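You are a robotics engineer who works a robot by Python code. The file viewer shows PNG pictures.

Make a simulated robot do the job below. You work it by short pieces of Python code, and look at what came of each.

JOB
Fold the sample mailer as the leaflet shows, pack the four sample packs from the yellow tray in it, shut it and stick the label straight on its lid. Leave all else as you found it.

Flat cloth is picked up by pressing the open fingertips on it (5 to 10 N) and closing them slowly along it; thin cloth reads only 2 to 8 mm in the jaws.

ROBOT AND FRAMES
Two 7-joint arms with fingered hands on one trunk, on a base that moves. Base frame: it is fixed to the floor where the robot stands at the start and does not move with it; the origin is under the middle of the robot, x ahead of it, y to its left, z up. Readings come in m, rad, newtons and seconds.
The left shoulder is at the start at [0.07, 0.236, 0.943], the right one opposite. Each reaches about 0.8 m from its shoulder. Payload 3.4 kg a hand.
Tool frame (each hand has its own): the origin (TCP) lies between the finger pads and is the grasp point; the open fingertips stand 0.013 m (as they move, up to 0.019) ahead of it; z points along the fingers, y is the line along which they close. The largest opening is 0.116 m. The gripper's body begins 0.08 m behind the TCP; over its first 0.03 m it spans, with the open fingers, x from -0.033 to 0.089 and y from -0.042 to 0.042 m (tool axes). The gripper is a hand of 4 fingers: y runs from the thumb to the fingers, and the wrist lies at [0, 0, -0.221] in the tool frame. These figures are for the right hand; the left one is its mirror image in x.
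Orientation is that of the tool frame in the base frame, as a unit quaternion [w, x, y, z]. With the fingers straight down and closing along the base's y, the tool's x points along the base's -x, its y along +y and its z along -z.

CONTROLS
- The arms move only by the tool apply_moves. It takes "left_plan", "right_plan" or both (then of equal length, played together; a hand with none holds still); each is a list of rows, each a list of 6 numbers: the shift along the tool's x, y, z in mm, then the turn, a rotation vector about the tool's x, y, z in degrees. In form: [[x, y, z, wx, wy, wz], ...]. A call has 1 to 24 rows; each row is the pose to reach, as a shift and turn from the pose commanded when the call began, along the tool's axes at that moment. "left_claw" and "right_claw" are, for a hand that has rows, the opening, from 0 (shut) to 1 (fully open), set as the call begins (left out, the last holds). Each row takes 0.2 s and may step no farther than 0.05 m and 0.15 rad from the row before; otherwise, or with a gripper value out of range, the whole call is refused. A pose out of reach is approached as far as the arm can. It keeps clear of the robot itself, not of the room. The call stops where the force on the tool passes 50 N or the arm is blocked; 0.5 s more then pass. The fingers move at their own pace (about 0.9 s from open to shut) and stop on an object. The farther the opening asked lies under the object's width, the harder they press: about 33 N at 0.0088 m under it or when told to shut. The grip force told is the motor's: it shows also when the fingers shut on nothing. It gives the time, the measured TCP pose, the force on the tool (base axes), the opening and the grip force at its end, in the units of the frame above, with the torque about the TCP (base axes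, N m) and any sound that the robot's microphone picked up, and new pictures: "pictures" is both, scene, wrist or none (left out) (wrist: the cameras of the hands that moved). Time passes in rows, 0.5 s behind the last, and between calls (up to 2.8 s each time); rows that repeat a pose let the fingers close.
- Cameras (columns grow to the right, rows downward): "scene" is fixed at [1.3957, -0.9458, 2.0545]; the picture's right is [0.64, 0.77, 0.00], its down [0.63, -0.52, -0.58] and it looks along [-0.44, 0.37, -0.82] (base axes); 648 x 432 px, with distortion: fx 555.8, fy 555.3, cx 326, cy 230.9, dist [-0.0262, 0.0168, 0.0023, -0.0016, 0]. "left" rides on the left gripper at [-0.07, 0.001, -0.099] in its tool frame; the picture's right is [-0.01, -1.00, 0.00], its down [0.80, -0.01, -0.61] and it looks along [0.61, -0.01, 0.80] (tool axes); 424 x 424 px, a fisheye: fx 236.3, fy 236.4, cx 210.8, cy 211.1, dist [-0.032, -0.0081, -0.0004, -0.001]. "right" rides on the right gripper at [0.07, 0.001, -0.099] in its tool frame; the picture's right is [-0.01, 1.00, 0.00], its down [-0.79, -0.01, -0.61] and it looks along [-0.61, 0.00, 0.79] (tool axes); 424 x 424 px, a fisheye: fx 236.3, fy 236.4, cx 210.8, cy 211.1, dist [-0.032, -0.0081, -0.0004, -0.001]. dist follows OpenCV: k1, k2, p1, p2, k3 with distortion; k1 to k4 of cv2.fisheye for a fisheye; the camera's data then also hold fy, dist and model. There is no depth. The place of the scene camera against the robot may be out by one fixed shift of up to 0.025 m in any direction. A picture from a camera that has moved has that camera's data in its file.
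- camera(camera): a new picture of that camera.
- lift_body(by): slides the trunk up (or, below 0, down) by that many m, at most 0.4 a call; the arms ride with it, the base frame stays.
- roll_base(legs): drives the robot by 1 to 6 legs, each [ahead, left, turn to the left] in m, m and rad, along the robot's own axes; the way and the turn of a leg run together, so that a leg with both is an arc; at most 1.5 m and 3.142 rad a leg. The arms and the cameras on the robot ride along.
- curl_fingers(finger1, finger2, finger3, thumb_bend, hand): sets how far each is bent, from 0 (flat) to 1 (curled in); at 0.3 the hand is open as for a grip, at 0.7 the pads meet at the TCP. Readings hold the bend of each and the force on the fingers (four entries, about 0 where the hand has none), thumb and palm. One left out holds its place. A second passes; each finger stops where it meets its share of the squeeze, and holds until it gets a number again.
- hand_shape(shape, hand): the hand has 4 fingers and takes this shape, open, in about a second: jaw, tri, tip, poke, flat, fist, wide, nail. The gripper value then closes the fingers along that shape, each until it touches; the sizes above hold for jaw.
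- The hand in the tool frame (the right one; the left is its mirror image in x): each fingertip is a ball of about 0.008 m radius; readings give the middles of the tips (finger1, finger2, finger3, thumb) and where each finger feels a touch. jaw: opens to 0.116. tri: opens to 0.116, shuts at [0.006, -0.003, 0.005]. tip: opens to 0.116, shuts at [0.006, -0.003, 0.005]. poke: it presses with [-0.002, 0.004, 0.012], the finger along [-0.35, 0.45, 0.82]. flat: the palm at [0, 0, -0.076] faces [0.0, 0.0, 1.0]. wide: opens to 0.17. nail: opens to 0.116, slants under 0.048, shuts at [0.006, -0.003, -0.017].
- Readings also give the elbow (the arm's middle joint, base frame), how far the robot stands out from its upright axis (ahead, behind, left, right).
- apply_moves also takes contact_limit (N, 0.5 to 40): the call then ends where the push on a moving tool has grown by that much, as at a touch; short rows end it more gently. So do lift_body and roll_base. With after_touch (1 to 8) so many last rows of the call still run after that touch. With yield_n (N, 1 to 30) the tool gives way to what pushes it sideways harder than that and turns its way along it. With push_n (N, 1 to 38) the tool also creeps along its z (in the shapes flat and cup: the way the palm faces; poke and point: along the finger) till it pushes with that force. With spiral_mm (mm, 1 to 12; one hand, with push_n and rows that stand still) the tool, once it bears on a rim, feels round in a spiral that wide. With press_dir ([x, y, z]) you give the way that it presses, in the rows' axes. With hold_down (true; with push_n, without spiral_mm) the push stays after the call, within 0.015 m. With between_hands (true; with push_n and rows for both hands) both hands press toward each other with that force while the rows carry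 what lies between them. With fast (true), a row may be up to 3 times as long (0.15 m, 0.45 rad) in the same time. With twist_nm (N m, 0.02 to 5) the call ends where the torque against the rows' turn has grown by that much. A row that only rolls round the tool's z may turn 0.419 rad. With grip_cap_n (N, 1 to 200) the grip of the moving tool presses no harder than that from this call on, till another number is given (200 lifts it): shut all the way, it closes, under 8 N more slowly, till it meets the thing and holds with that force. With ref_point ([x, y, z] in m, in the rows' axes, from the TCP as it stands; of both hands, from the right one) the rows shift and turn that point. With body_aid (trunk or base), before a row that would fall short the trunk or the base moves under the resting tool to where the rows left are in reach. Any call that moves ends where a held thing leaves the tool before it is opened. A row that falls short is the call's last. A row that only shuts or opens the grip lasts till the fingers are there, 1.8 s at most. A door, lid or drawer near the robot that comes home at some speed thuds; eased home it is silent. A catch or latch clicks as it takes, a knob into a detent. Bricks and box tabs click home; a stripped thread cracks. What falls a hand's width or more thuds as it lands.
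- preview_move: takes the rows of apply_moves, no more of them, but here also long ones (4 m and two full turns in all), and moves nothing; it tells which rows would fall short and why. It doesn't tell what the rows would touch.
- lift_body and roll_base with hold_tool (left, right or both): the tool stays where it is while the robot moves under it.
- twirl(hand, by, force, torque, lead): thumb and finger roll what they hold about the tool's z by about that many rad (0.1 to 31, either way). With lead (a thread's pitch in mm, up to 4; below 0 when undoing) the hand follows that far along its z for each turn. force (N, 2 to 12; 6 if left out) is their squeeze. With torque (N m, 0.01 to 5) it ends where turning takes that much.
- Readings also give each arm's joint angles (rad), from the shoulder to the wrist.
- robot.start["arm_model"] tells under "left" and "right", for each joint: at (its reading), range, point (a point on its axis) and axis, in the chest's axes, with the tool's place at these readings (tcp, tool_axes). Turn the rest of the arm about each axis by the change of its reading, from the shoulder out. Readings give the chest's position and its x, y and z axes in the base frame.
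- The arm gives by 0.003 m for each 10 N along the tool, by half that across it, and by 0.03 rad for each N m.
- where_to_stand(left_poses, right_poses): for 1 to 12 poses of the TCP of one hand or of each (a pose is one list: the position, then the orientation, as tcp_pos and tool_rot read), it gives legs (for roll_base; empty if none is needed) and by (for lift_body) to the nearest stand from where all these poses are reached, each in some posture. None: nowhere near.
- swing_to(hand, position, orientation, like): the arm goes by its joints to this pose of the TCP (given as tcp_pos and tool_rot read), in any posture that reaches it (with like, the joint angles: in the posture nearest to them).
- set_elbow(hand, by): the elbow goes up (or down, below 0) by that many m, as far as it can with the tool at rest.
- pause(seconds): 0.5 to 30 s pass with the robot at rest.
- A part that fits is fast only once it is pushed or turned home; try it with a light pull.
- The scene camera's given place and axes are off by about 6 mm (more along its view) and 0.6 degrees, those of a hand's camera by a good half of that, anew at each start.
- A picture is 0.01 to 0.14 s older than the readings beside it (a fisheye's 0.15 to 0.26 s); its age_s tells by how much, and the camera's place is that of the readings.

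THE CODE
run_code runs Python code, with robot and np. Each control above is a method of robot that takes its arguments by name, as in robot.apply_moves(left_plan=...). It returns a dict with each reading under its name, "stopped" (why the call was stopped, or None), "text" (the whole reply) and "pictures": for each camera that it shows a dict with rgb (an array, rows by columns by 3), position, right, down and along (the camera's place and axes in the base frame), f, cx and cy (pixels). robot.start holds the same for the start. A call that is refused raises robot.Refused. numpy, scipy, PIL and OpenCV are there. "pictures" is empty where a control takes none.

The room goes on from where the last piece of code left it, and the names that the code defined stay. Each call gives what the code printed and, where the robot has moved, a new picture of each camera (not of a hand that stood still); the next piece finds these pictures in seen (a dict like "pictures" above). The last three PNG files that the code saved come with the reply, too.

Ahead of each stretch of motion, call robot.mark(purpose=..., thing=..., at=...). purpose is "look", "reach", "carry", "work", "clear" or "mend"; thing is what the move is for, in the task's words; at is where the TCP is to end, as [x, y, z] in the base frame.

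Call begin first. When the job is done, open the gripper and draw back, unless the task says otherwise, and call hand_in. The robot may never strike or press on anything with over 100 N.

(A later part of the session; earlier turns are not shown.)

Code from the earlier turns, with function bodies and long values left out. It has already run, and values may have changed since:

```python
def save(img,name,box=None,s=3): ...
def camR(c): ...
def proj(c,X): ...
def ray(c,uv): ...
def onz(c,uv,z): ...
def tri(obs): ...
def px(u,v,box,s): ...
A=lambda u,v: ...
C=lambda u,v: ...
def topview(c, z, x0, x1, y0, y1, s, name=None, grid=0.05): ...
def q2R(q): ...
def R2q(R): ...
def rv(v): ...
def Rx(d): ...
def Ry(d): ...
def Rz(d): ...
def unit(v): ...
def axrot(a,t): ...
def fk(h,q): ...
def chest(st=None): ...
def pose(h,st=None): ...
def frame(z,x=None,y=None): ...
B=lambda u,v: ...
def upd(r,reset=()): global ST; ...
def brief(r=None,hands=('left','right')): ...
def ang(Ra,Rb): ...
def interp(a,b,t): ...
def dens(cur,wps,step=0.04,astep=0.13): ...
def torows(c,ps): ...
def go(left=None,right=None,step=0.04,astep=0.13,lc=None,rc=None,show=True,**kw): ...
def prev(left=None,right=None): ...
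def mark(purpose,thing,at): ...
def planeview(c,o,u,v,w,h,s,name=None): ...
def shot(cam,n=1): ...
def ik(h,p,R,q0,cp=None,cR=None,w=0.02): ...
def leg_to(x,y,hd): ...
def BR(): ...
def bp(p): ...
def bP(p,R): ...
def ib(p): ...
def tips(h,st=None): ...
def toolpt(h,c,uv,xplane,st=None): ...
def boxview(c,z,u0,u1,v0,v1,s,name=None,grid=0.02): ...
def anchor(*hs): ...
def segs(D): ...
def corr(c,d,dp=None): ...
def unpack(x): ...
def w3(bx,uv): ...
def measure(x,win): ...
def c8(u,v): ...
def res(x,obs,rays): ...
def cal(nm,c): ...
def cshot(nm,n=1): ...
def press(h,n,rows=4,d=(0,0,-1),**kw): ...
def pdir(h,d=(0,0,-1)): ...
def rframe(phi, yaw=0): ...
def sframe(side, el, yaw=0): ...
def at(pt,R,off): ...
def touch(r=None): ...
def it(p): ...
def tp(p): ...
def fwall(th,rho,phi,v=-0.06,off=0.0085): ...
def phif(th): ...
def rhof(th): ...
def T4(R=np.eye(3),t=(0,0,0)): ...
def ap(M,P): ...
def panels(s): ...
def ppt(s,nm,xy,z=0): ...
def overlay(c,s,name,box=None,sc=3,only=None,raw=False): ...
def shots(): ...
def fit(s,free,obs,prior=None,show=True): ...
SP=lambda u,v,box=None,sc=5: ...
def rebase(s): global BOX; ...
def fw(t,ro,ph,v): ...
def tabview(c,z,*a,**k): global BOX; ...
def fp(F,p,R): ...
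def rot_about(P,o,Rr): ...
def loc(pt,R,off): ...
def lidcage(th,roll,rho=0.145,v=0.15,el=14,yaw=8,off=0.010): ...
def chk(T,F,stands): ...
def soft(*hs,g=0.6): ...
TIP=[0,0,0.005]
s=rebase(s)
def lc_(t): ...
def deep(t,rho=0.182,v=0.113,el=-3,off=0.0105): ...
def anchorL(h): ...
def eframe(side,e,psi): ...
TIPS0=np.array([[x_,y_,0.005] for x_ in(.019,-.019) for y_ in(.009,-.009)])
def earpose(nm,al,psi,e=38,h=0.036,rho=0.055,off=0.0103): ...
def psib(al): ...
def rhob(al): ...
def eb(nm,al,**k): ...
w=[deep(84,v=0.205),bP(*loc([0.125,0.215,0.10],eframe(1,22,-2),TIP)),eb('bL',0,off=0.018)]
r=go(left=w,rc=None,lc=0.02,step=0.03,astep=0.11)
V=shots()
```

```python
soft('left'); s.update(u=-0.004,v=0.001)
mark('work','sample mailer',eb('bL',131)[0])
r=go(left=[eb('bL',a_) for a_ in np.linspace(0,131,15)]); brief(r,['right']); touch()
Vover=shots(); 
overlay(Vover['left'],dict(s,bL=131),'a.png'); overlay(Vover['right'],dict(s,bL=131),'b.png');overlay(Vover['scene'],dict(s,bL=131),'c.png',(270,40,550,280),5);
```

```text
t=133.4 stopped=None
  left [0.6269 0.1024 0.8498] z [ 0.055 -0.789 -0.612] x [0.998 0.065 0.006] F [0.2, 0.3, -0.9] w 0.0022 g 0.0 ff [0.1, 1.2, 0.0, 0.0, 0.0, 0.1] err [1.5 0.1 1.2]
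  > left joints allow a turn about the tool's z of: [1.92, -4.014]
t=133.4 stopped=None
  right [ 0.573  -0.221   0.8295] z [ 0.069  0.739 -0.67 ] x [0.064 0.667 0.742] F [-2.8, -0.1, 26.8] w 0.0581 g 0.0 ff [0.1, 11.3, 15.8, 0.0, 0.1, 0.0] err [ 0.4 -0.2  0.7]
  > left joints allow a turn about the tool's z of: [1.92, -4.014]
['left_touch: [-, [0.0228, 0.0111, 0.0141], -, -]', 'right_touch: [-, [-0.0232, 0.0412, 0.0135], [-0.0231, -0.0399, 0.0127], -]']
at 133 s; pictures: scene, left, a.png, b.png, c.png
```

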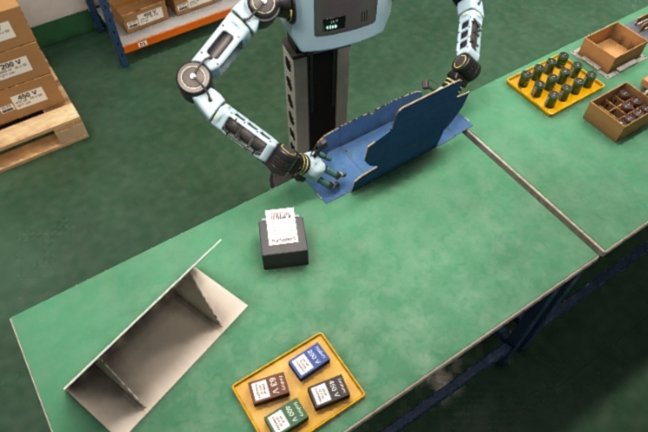

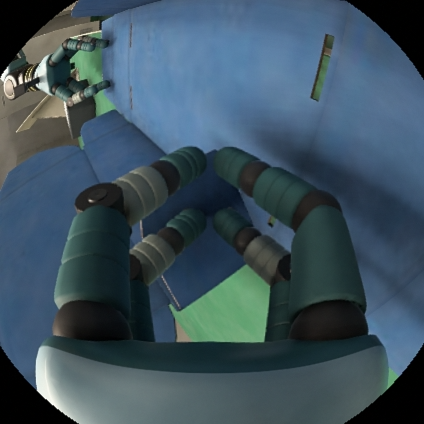

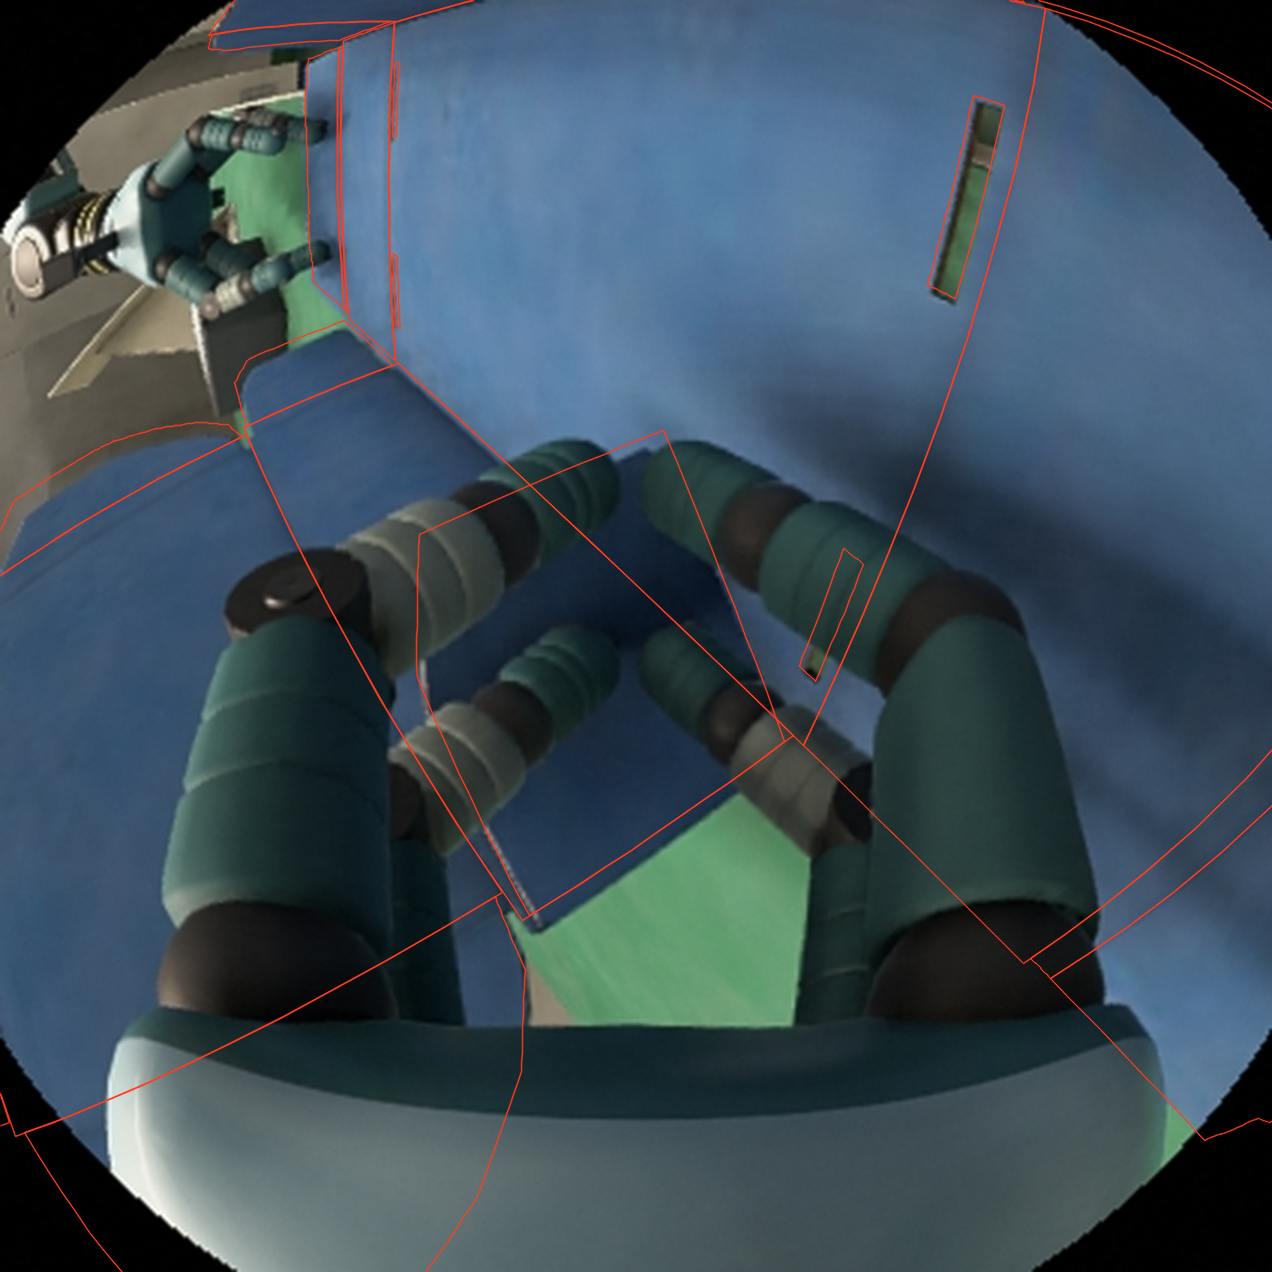

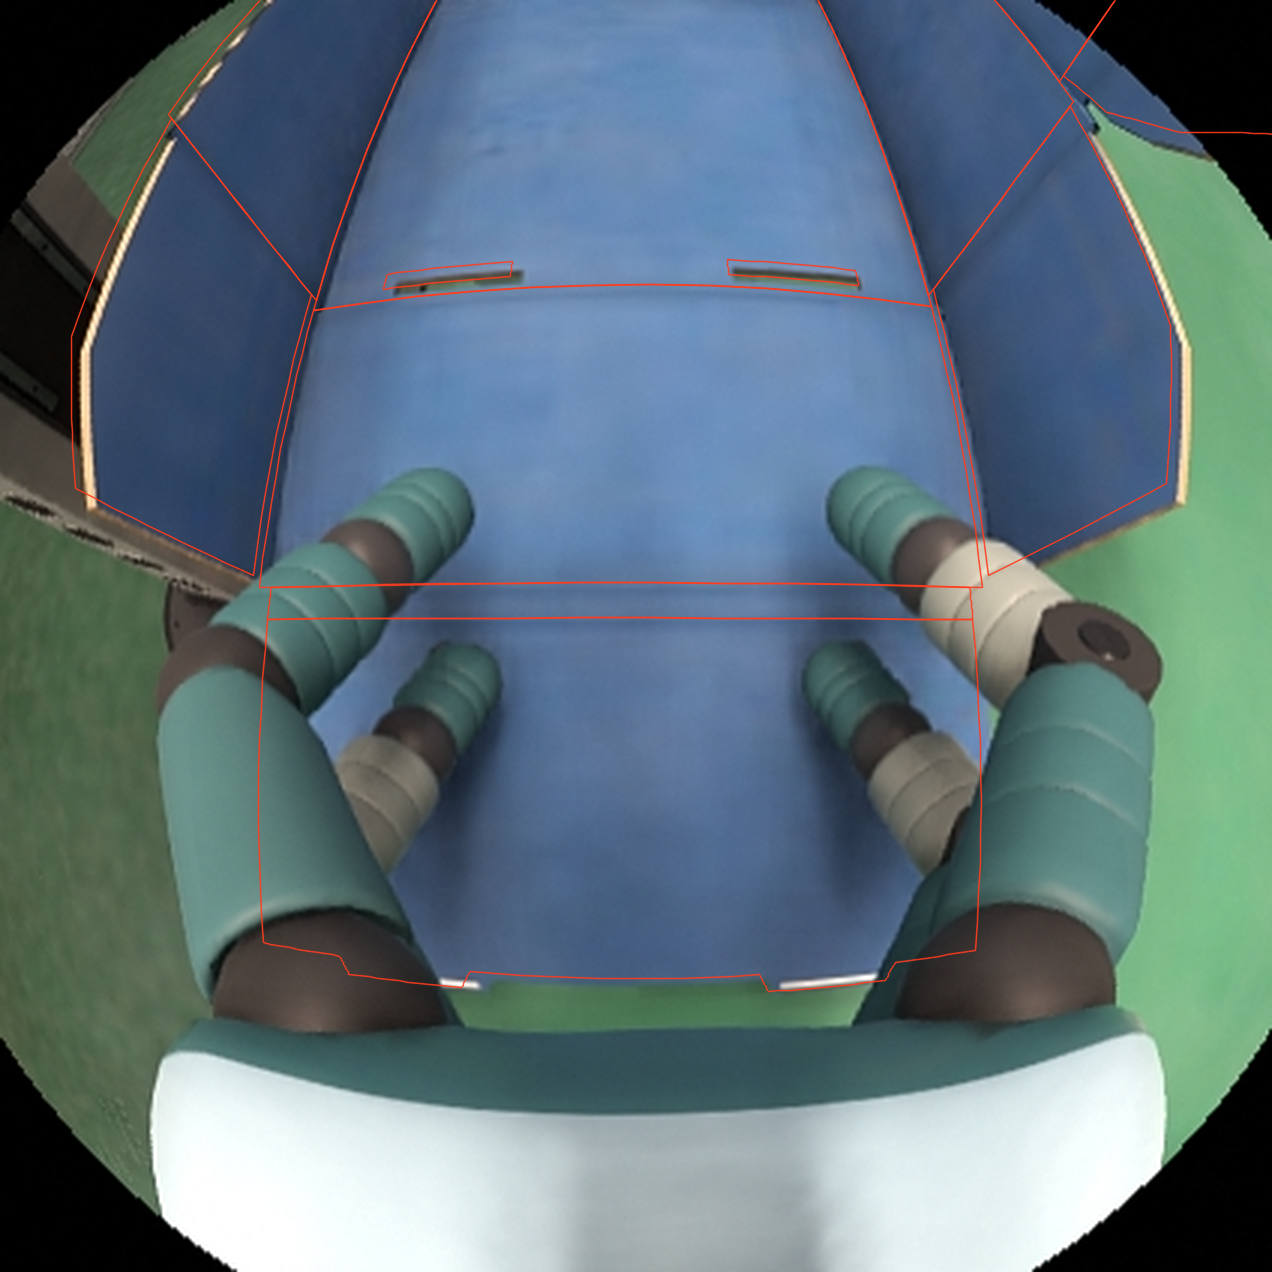

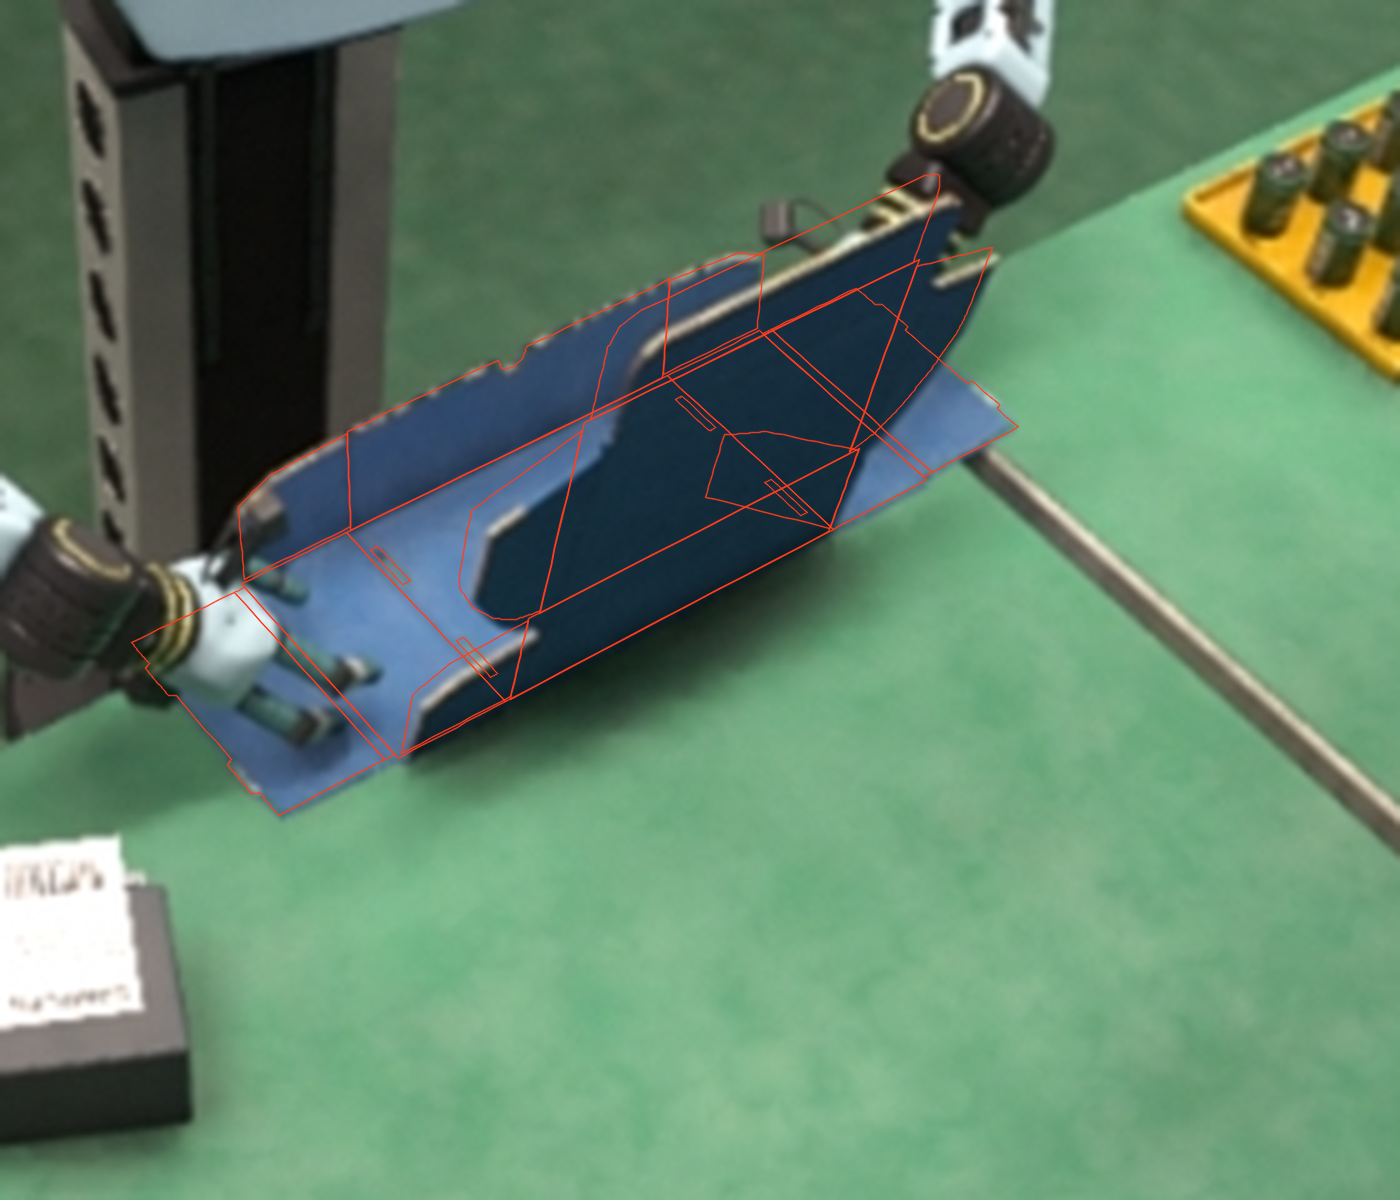

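```python
soft('left')
w=[eb('bL',110),eb('bL',90),bP(*loc([0.01,0.185,0.04],eframe(1,38,8),TIP))]
mark('clear','sample mailer',w[-1][0])
r=go(left=w,step=0.022); touch()
V=shots(); s.update(bL=88)
overlay(V['left'],s,'a.png');
```

```text
t=135.0 stopped=None
  left [0.6163 0.1816 0.845 ] z [ 0.03  -0.79  -0.613] x [ 0.999  0.039 -0.001] F [-0.3, -0.3, 0.2] w 0.0018 g 0.0 ff [0.0, 0.1, 0.0, 0.0, 0.0, 0.1] err [-3.  -0.2  0.4]
  > left joints allow a turn about the tool's z of: [1.571, -4.538]
['right_touch: [-, [-0.0228, 0.0406, 0.0132], [-0.0227, -0.0403, 0.0126], -]']
at 135 s; pictures: scene, left, a.png
```

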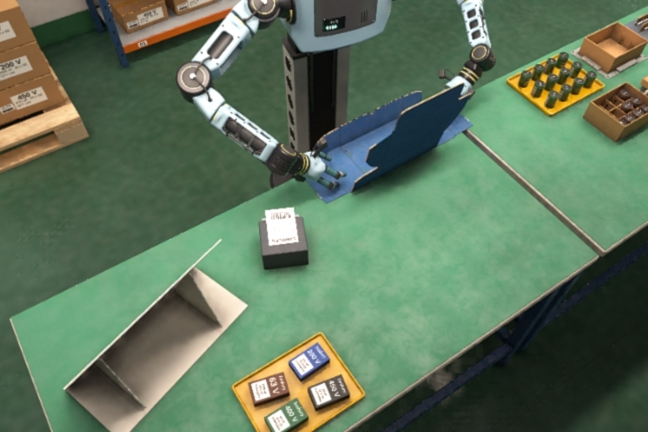

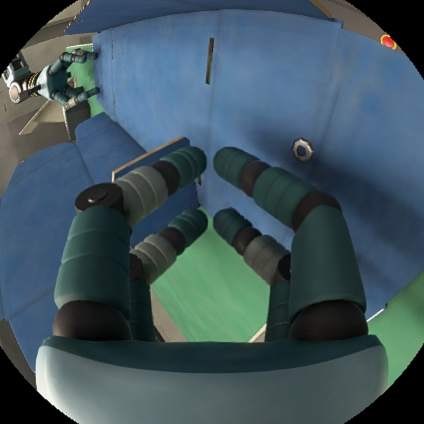

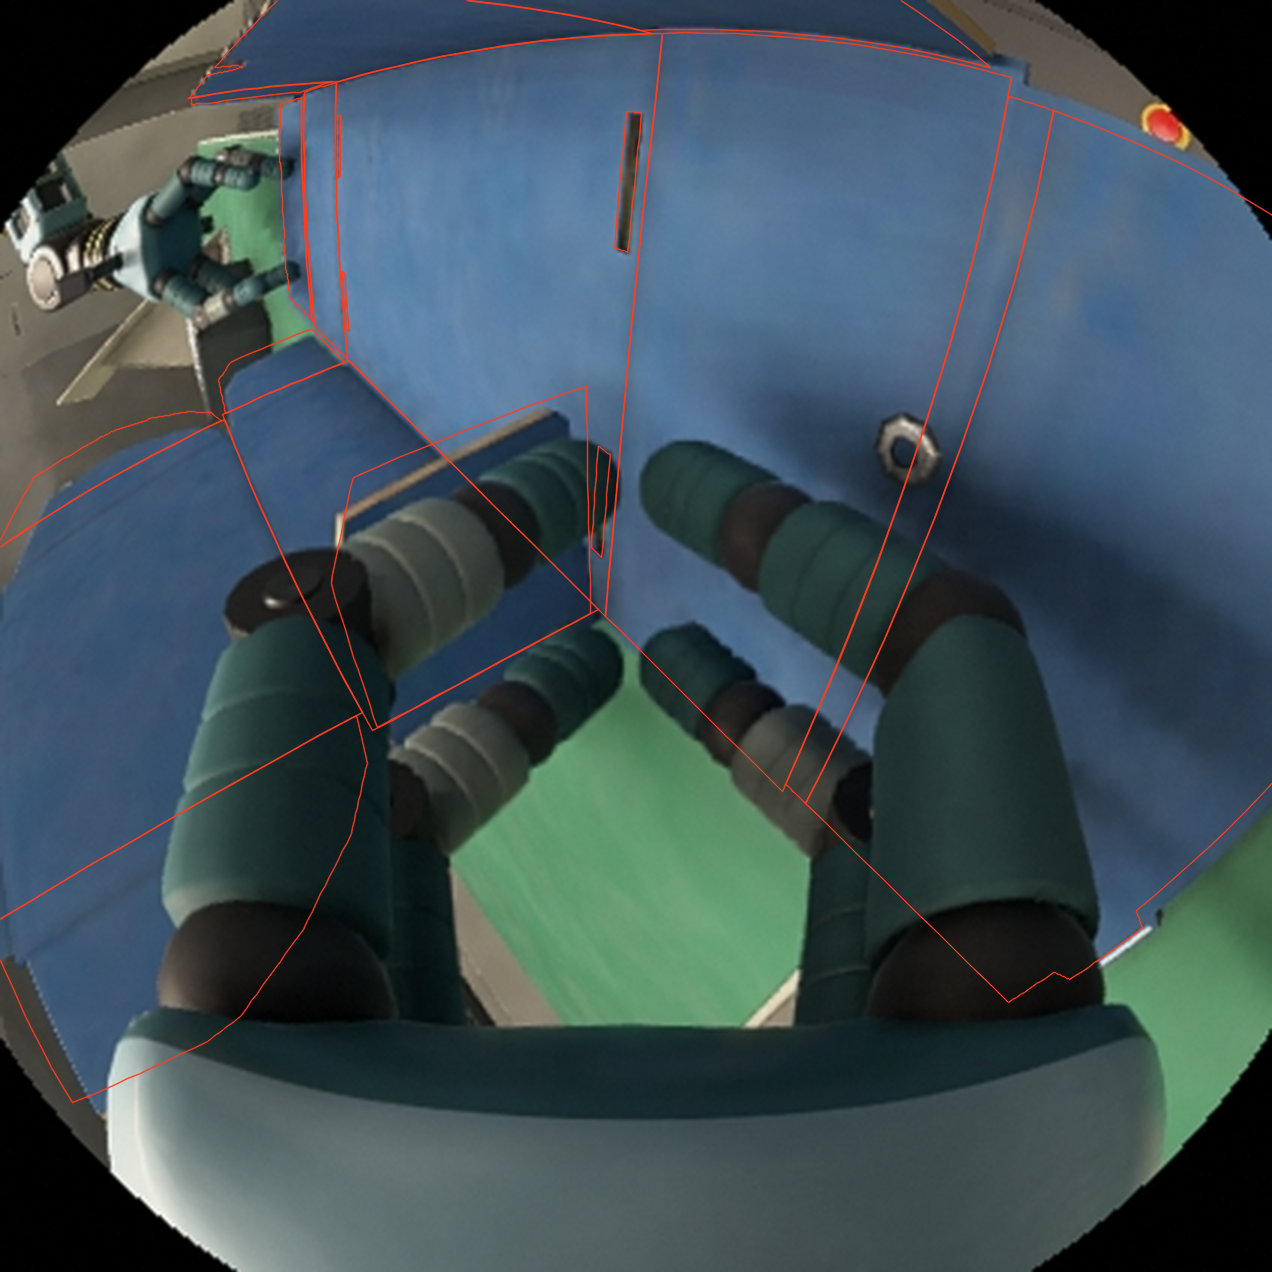

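```python
L_=V['left']
t=fit(s,['bL','b'],[(L_,'bL',(.0801,-.003),C(551,408)),(L_,'bL',(.0801,-.062),C(337,515))])
overlay(V['scene'],t,'a.png',(270,40,550,280),5); overlay(V['right'],dict(t,u=-0.0015,v=0),'b.png'); overlay(V['left'],t,'c.png',(0,0,300,300),4);
```

```text
{'bL': 88.3493, 'b': 78.1243}
res [ 1.6 -3.4 -3.4  0.5]
at 135 s; pictures: a.png, b.png, c.png
```

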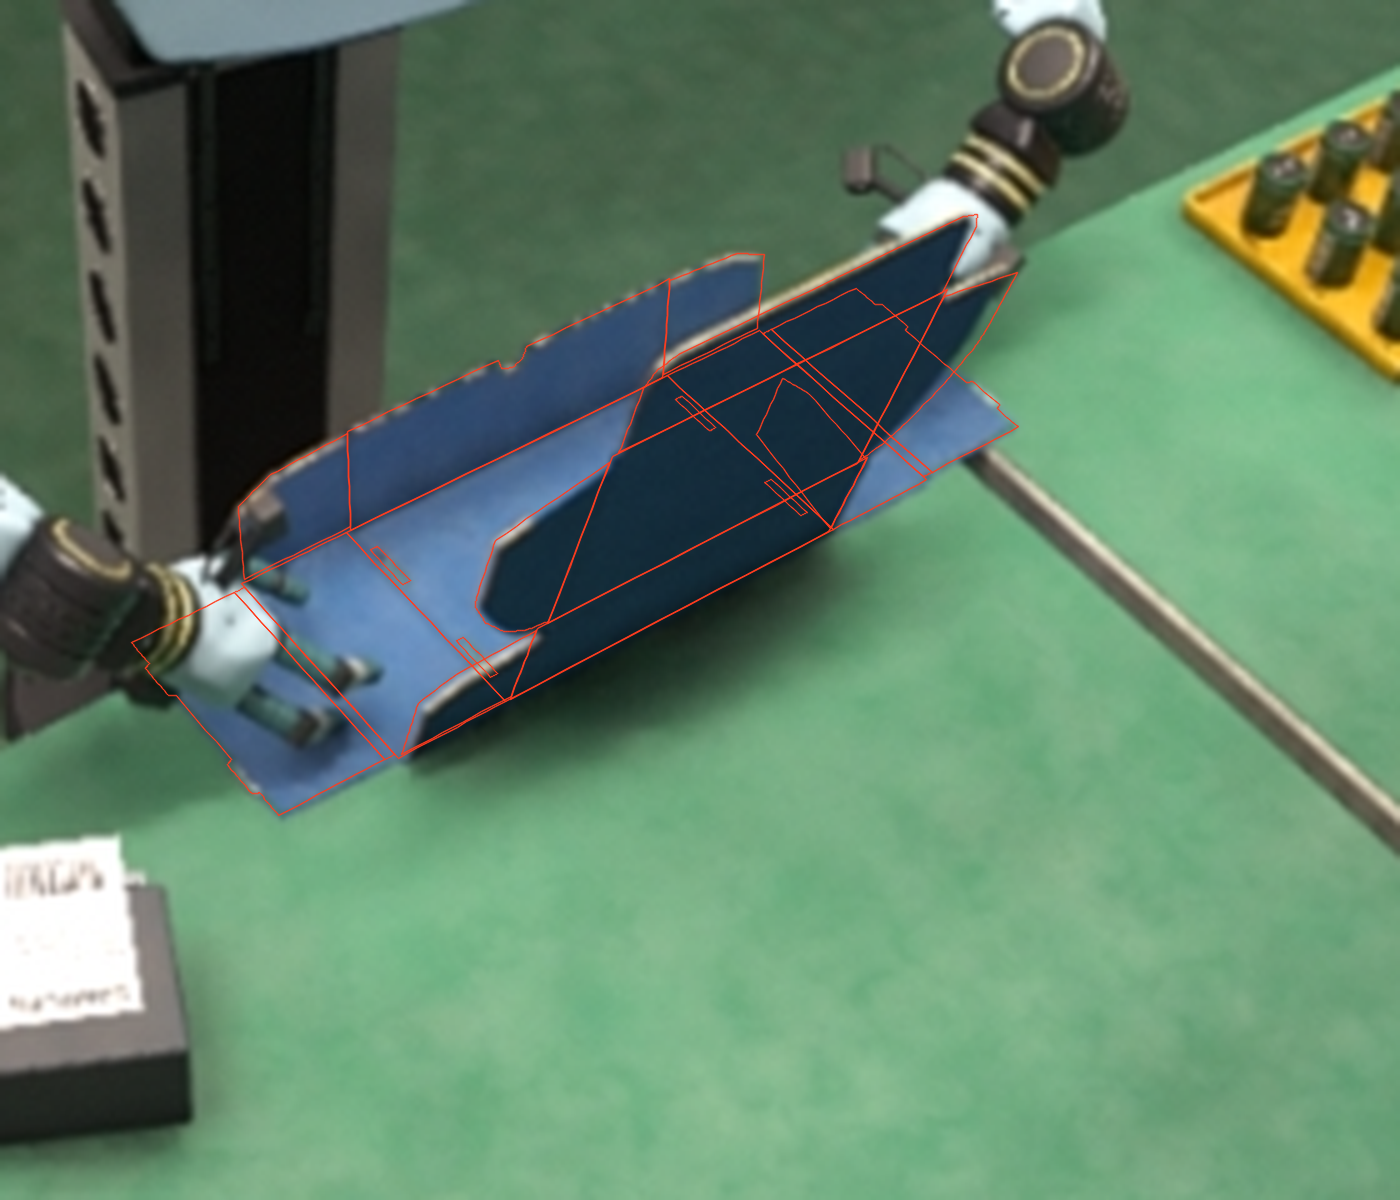

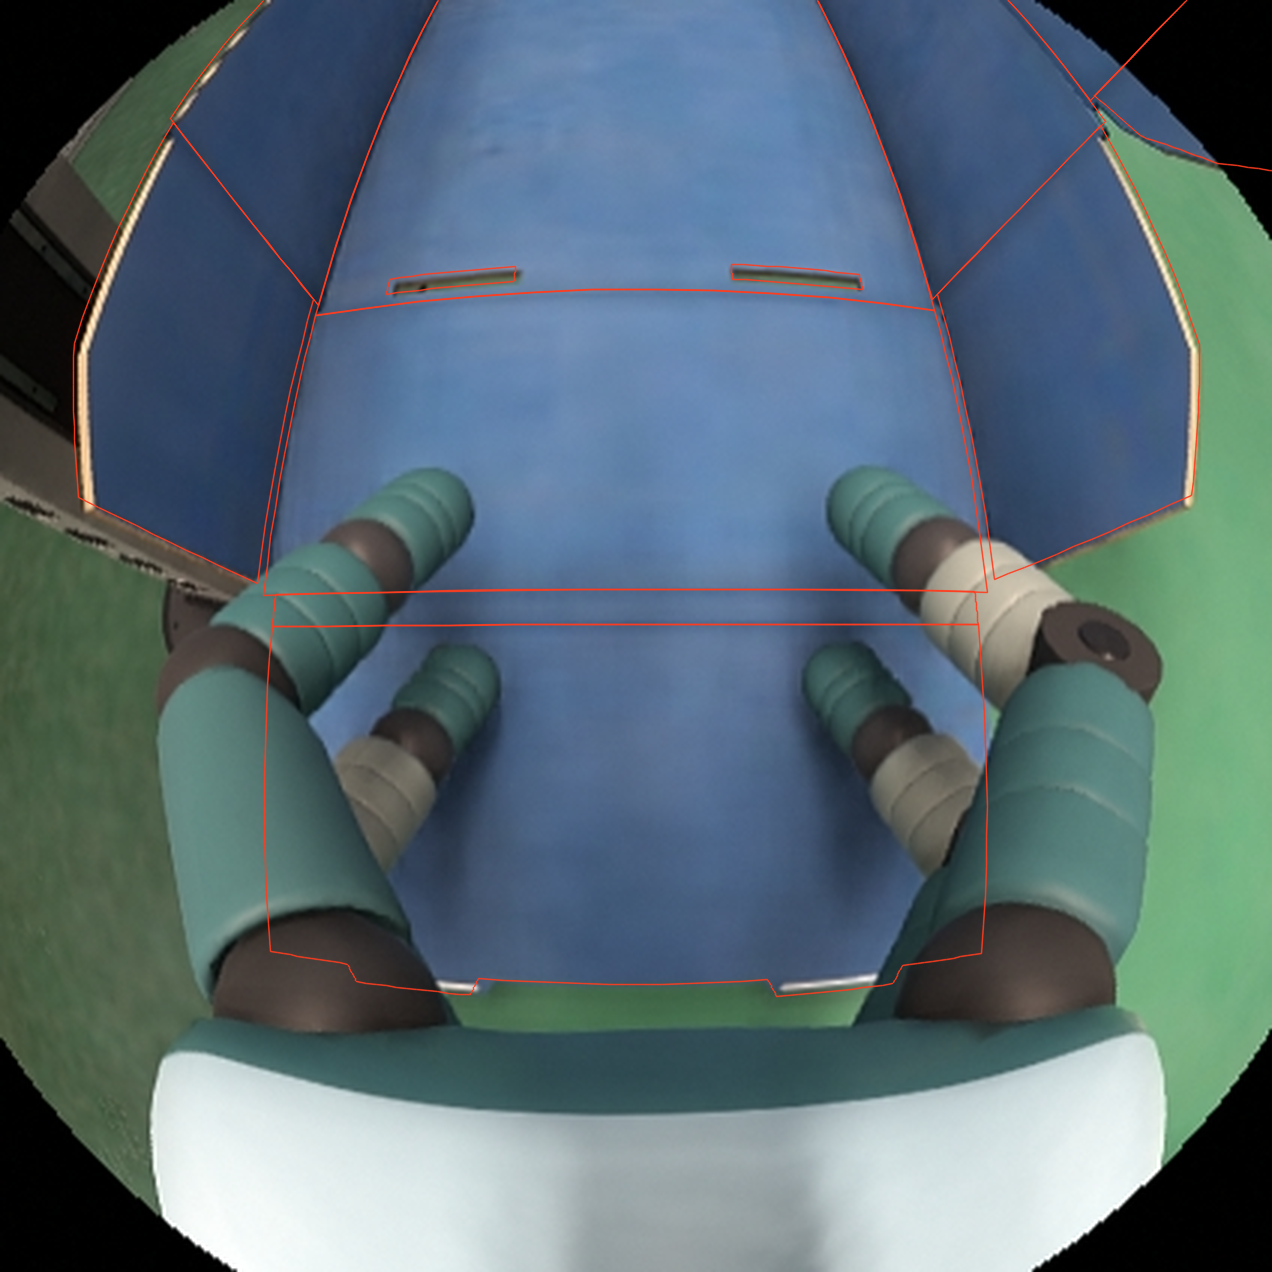

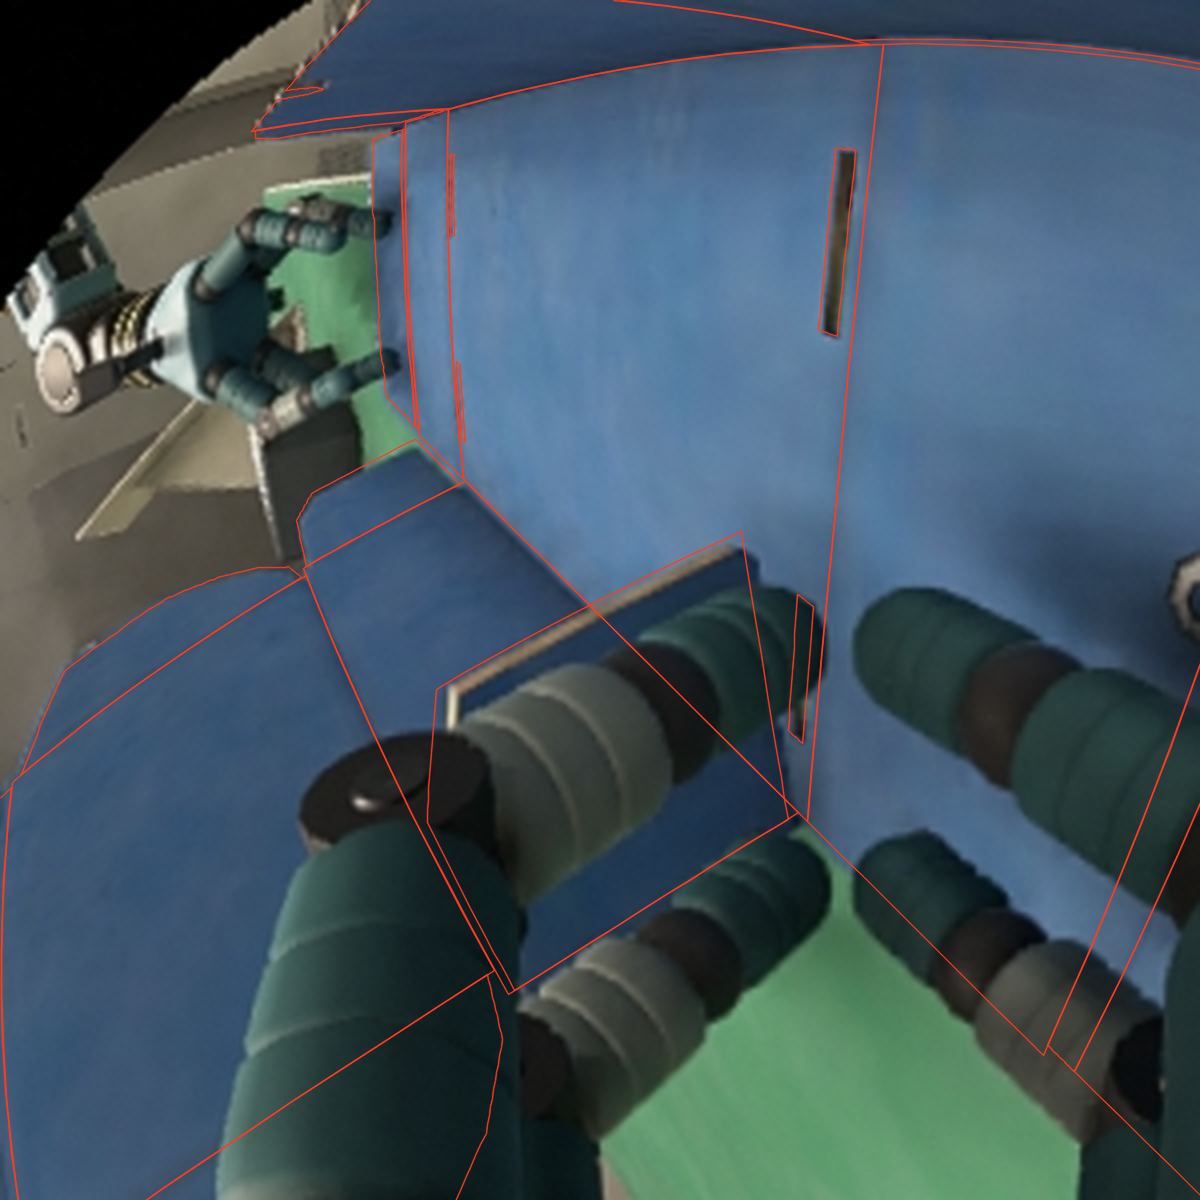

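```python
s.update(b=79.5,bL=88); soft('left')
def rhof_(al): return np.interp(al,[0,62,100,135],[0.058,0.052,0.056,0.06])
def ef(nm,al,**k): return earpose(nm,al,np.interp(al,[0,135],[24,28]),rho=rhof_(al),**k)
w=[bP(*loc([-0.03,0.232,0.045],eframe(1,38,16),TIP)),bP(*loc([-0.115,0.232,0.042],eframe(1,38,23),TIP)),ef('fL',0,off=0.018)]
print(ib(w[-1][0]),ib(ef('fL',131)[0]))
prev(left=w+[ef('fL',a_) for a_ in(0,45,90,131)])
mark('reach','sample mailer',w[-1][0])
r=go(left=w,step=0.03,show=False); soft('left')
mark('work','sample mailer',ef('fL',131)[0])
r=go(left=[ef('fL',a_) for a_ in np.linspace(0,131,15)]); brief(r,['right']); touch()
Vover=shots(); overlay(Vover['left'],dict(s,fL=131),'b.png'); soft('left')
w=[ef('fL',110),ef('fL',90),bP(*loc([-0.035,0.19,0.04],eframe(1,38,22),TIP))]
mark('clear','sample mailer',w[-1][0])
r=go(left=w,step=0.022); touch()
V=shots(); s.update(fL=88)
overlay(V['left'],s,'a.png'); overlay(V['scene'],s,'c.png',(270,40,550,280),5);
```

```text
[-0.1305  0.1875  0.0373] [-0.0287  0.1126  0.0471]
every row is in reach
left fingertips at the last pose, as now bent (base frame): [[0.561, 0.093, 0.852], [0.596, 0.108, 0.852], [0.592, 0.118, 0.838], [0.557, 0.104, 0.838]]
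t=140.7 stopped=None
  left [0.575  0.1099 0.8483] z [ 0.297 -0.731 -0.615] x [ 0.926  0.377 -0.001] F [0.0, 1.0, 0.6] w 0.0017 g 0.1 ff [0.7, 0.0, 0.0, 0.0, 0.1, 0.0] err [ 1.2  0.3 -0.3]
  > left joints allow a turn about the tool's z of: [4.014, -0.175]
t=140.7 stopped=None
  right [ 0.5735 -0.221   0.8293] z [ 0.071  0.739 -0.67 ] x [0.063 0.667 0.742] F [-0.5, 0.7, 27.8] w 0.0583 g 0.1 ff [0.0, 10.9, 16.8, 0.0, 0.1, 0.0] err [ 0.9 -0.2  0.5]
  > left joints allow a turn about the tool's z of: [4.014, -0.175]
['left_touch: [[-0.0233, 0.0116, 0.0153], -, -, -]', 'right_touch: [-, [-0.0232, 0.0405, 0.013], [-0.0233, -0.0409, 0.0127], -]']
t=142.2 stopped=None
  left [0.5735 0.1903 0.8448] z [ 0.22  -0.757 -0.616] x [ 0.959  0.283 -0.006] F [-0.2, 0.1, 0.3] w 0.0016 g 0.1 ff [0.0, 0.0, 0.0, 0.0, 0.1, 0.1] err [-0.6 -0.8  0.2]
  > left joints allow a turn about the tool's z of: [1.571, -2.269]
['right_touch: [-, [-0.0231, 0.0413, 0.0131], [-0.023, -0.0413, 0.0134], -]']
at 142 s; pictures: scene, left, b.png, a.png, c.png
```

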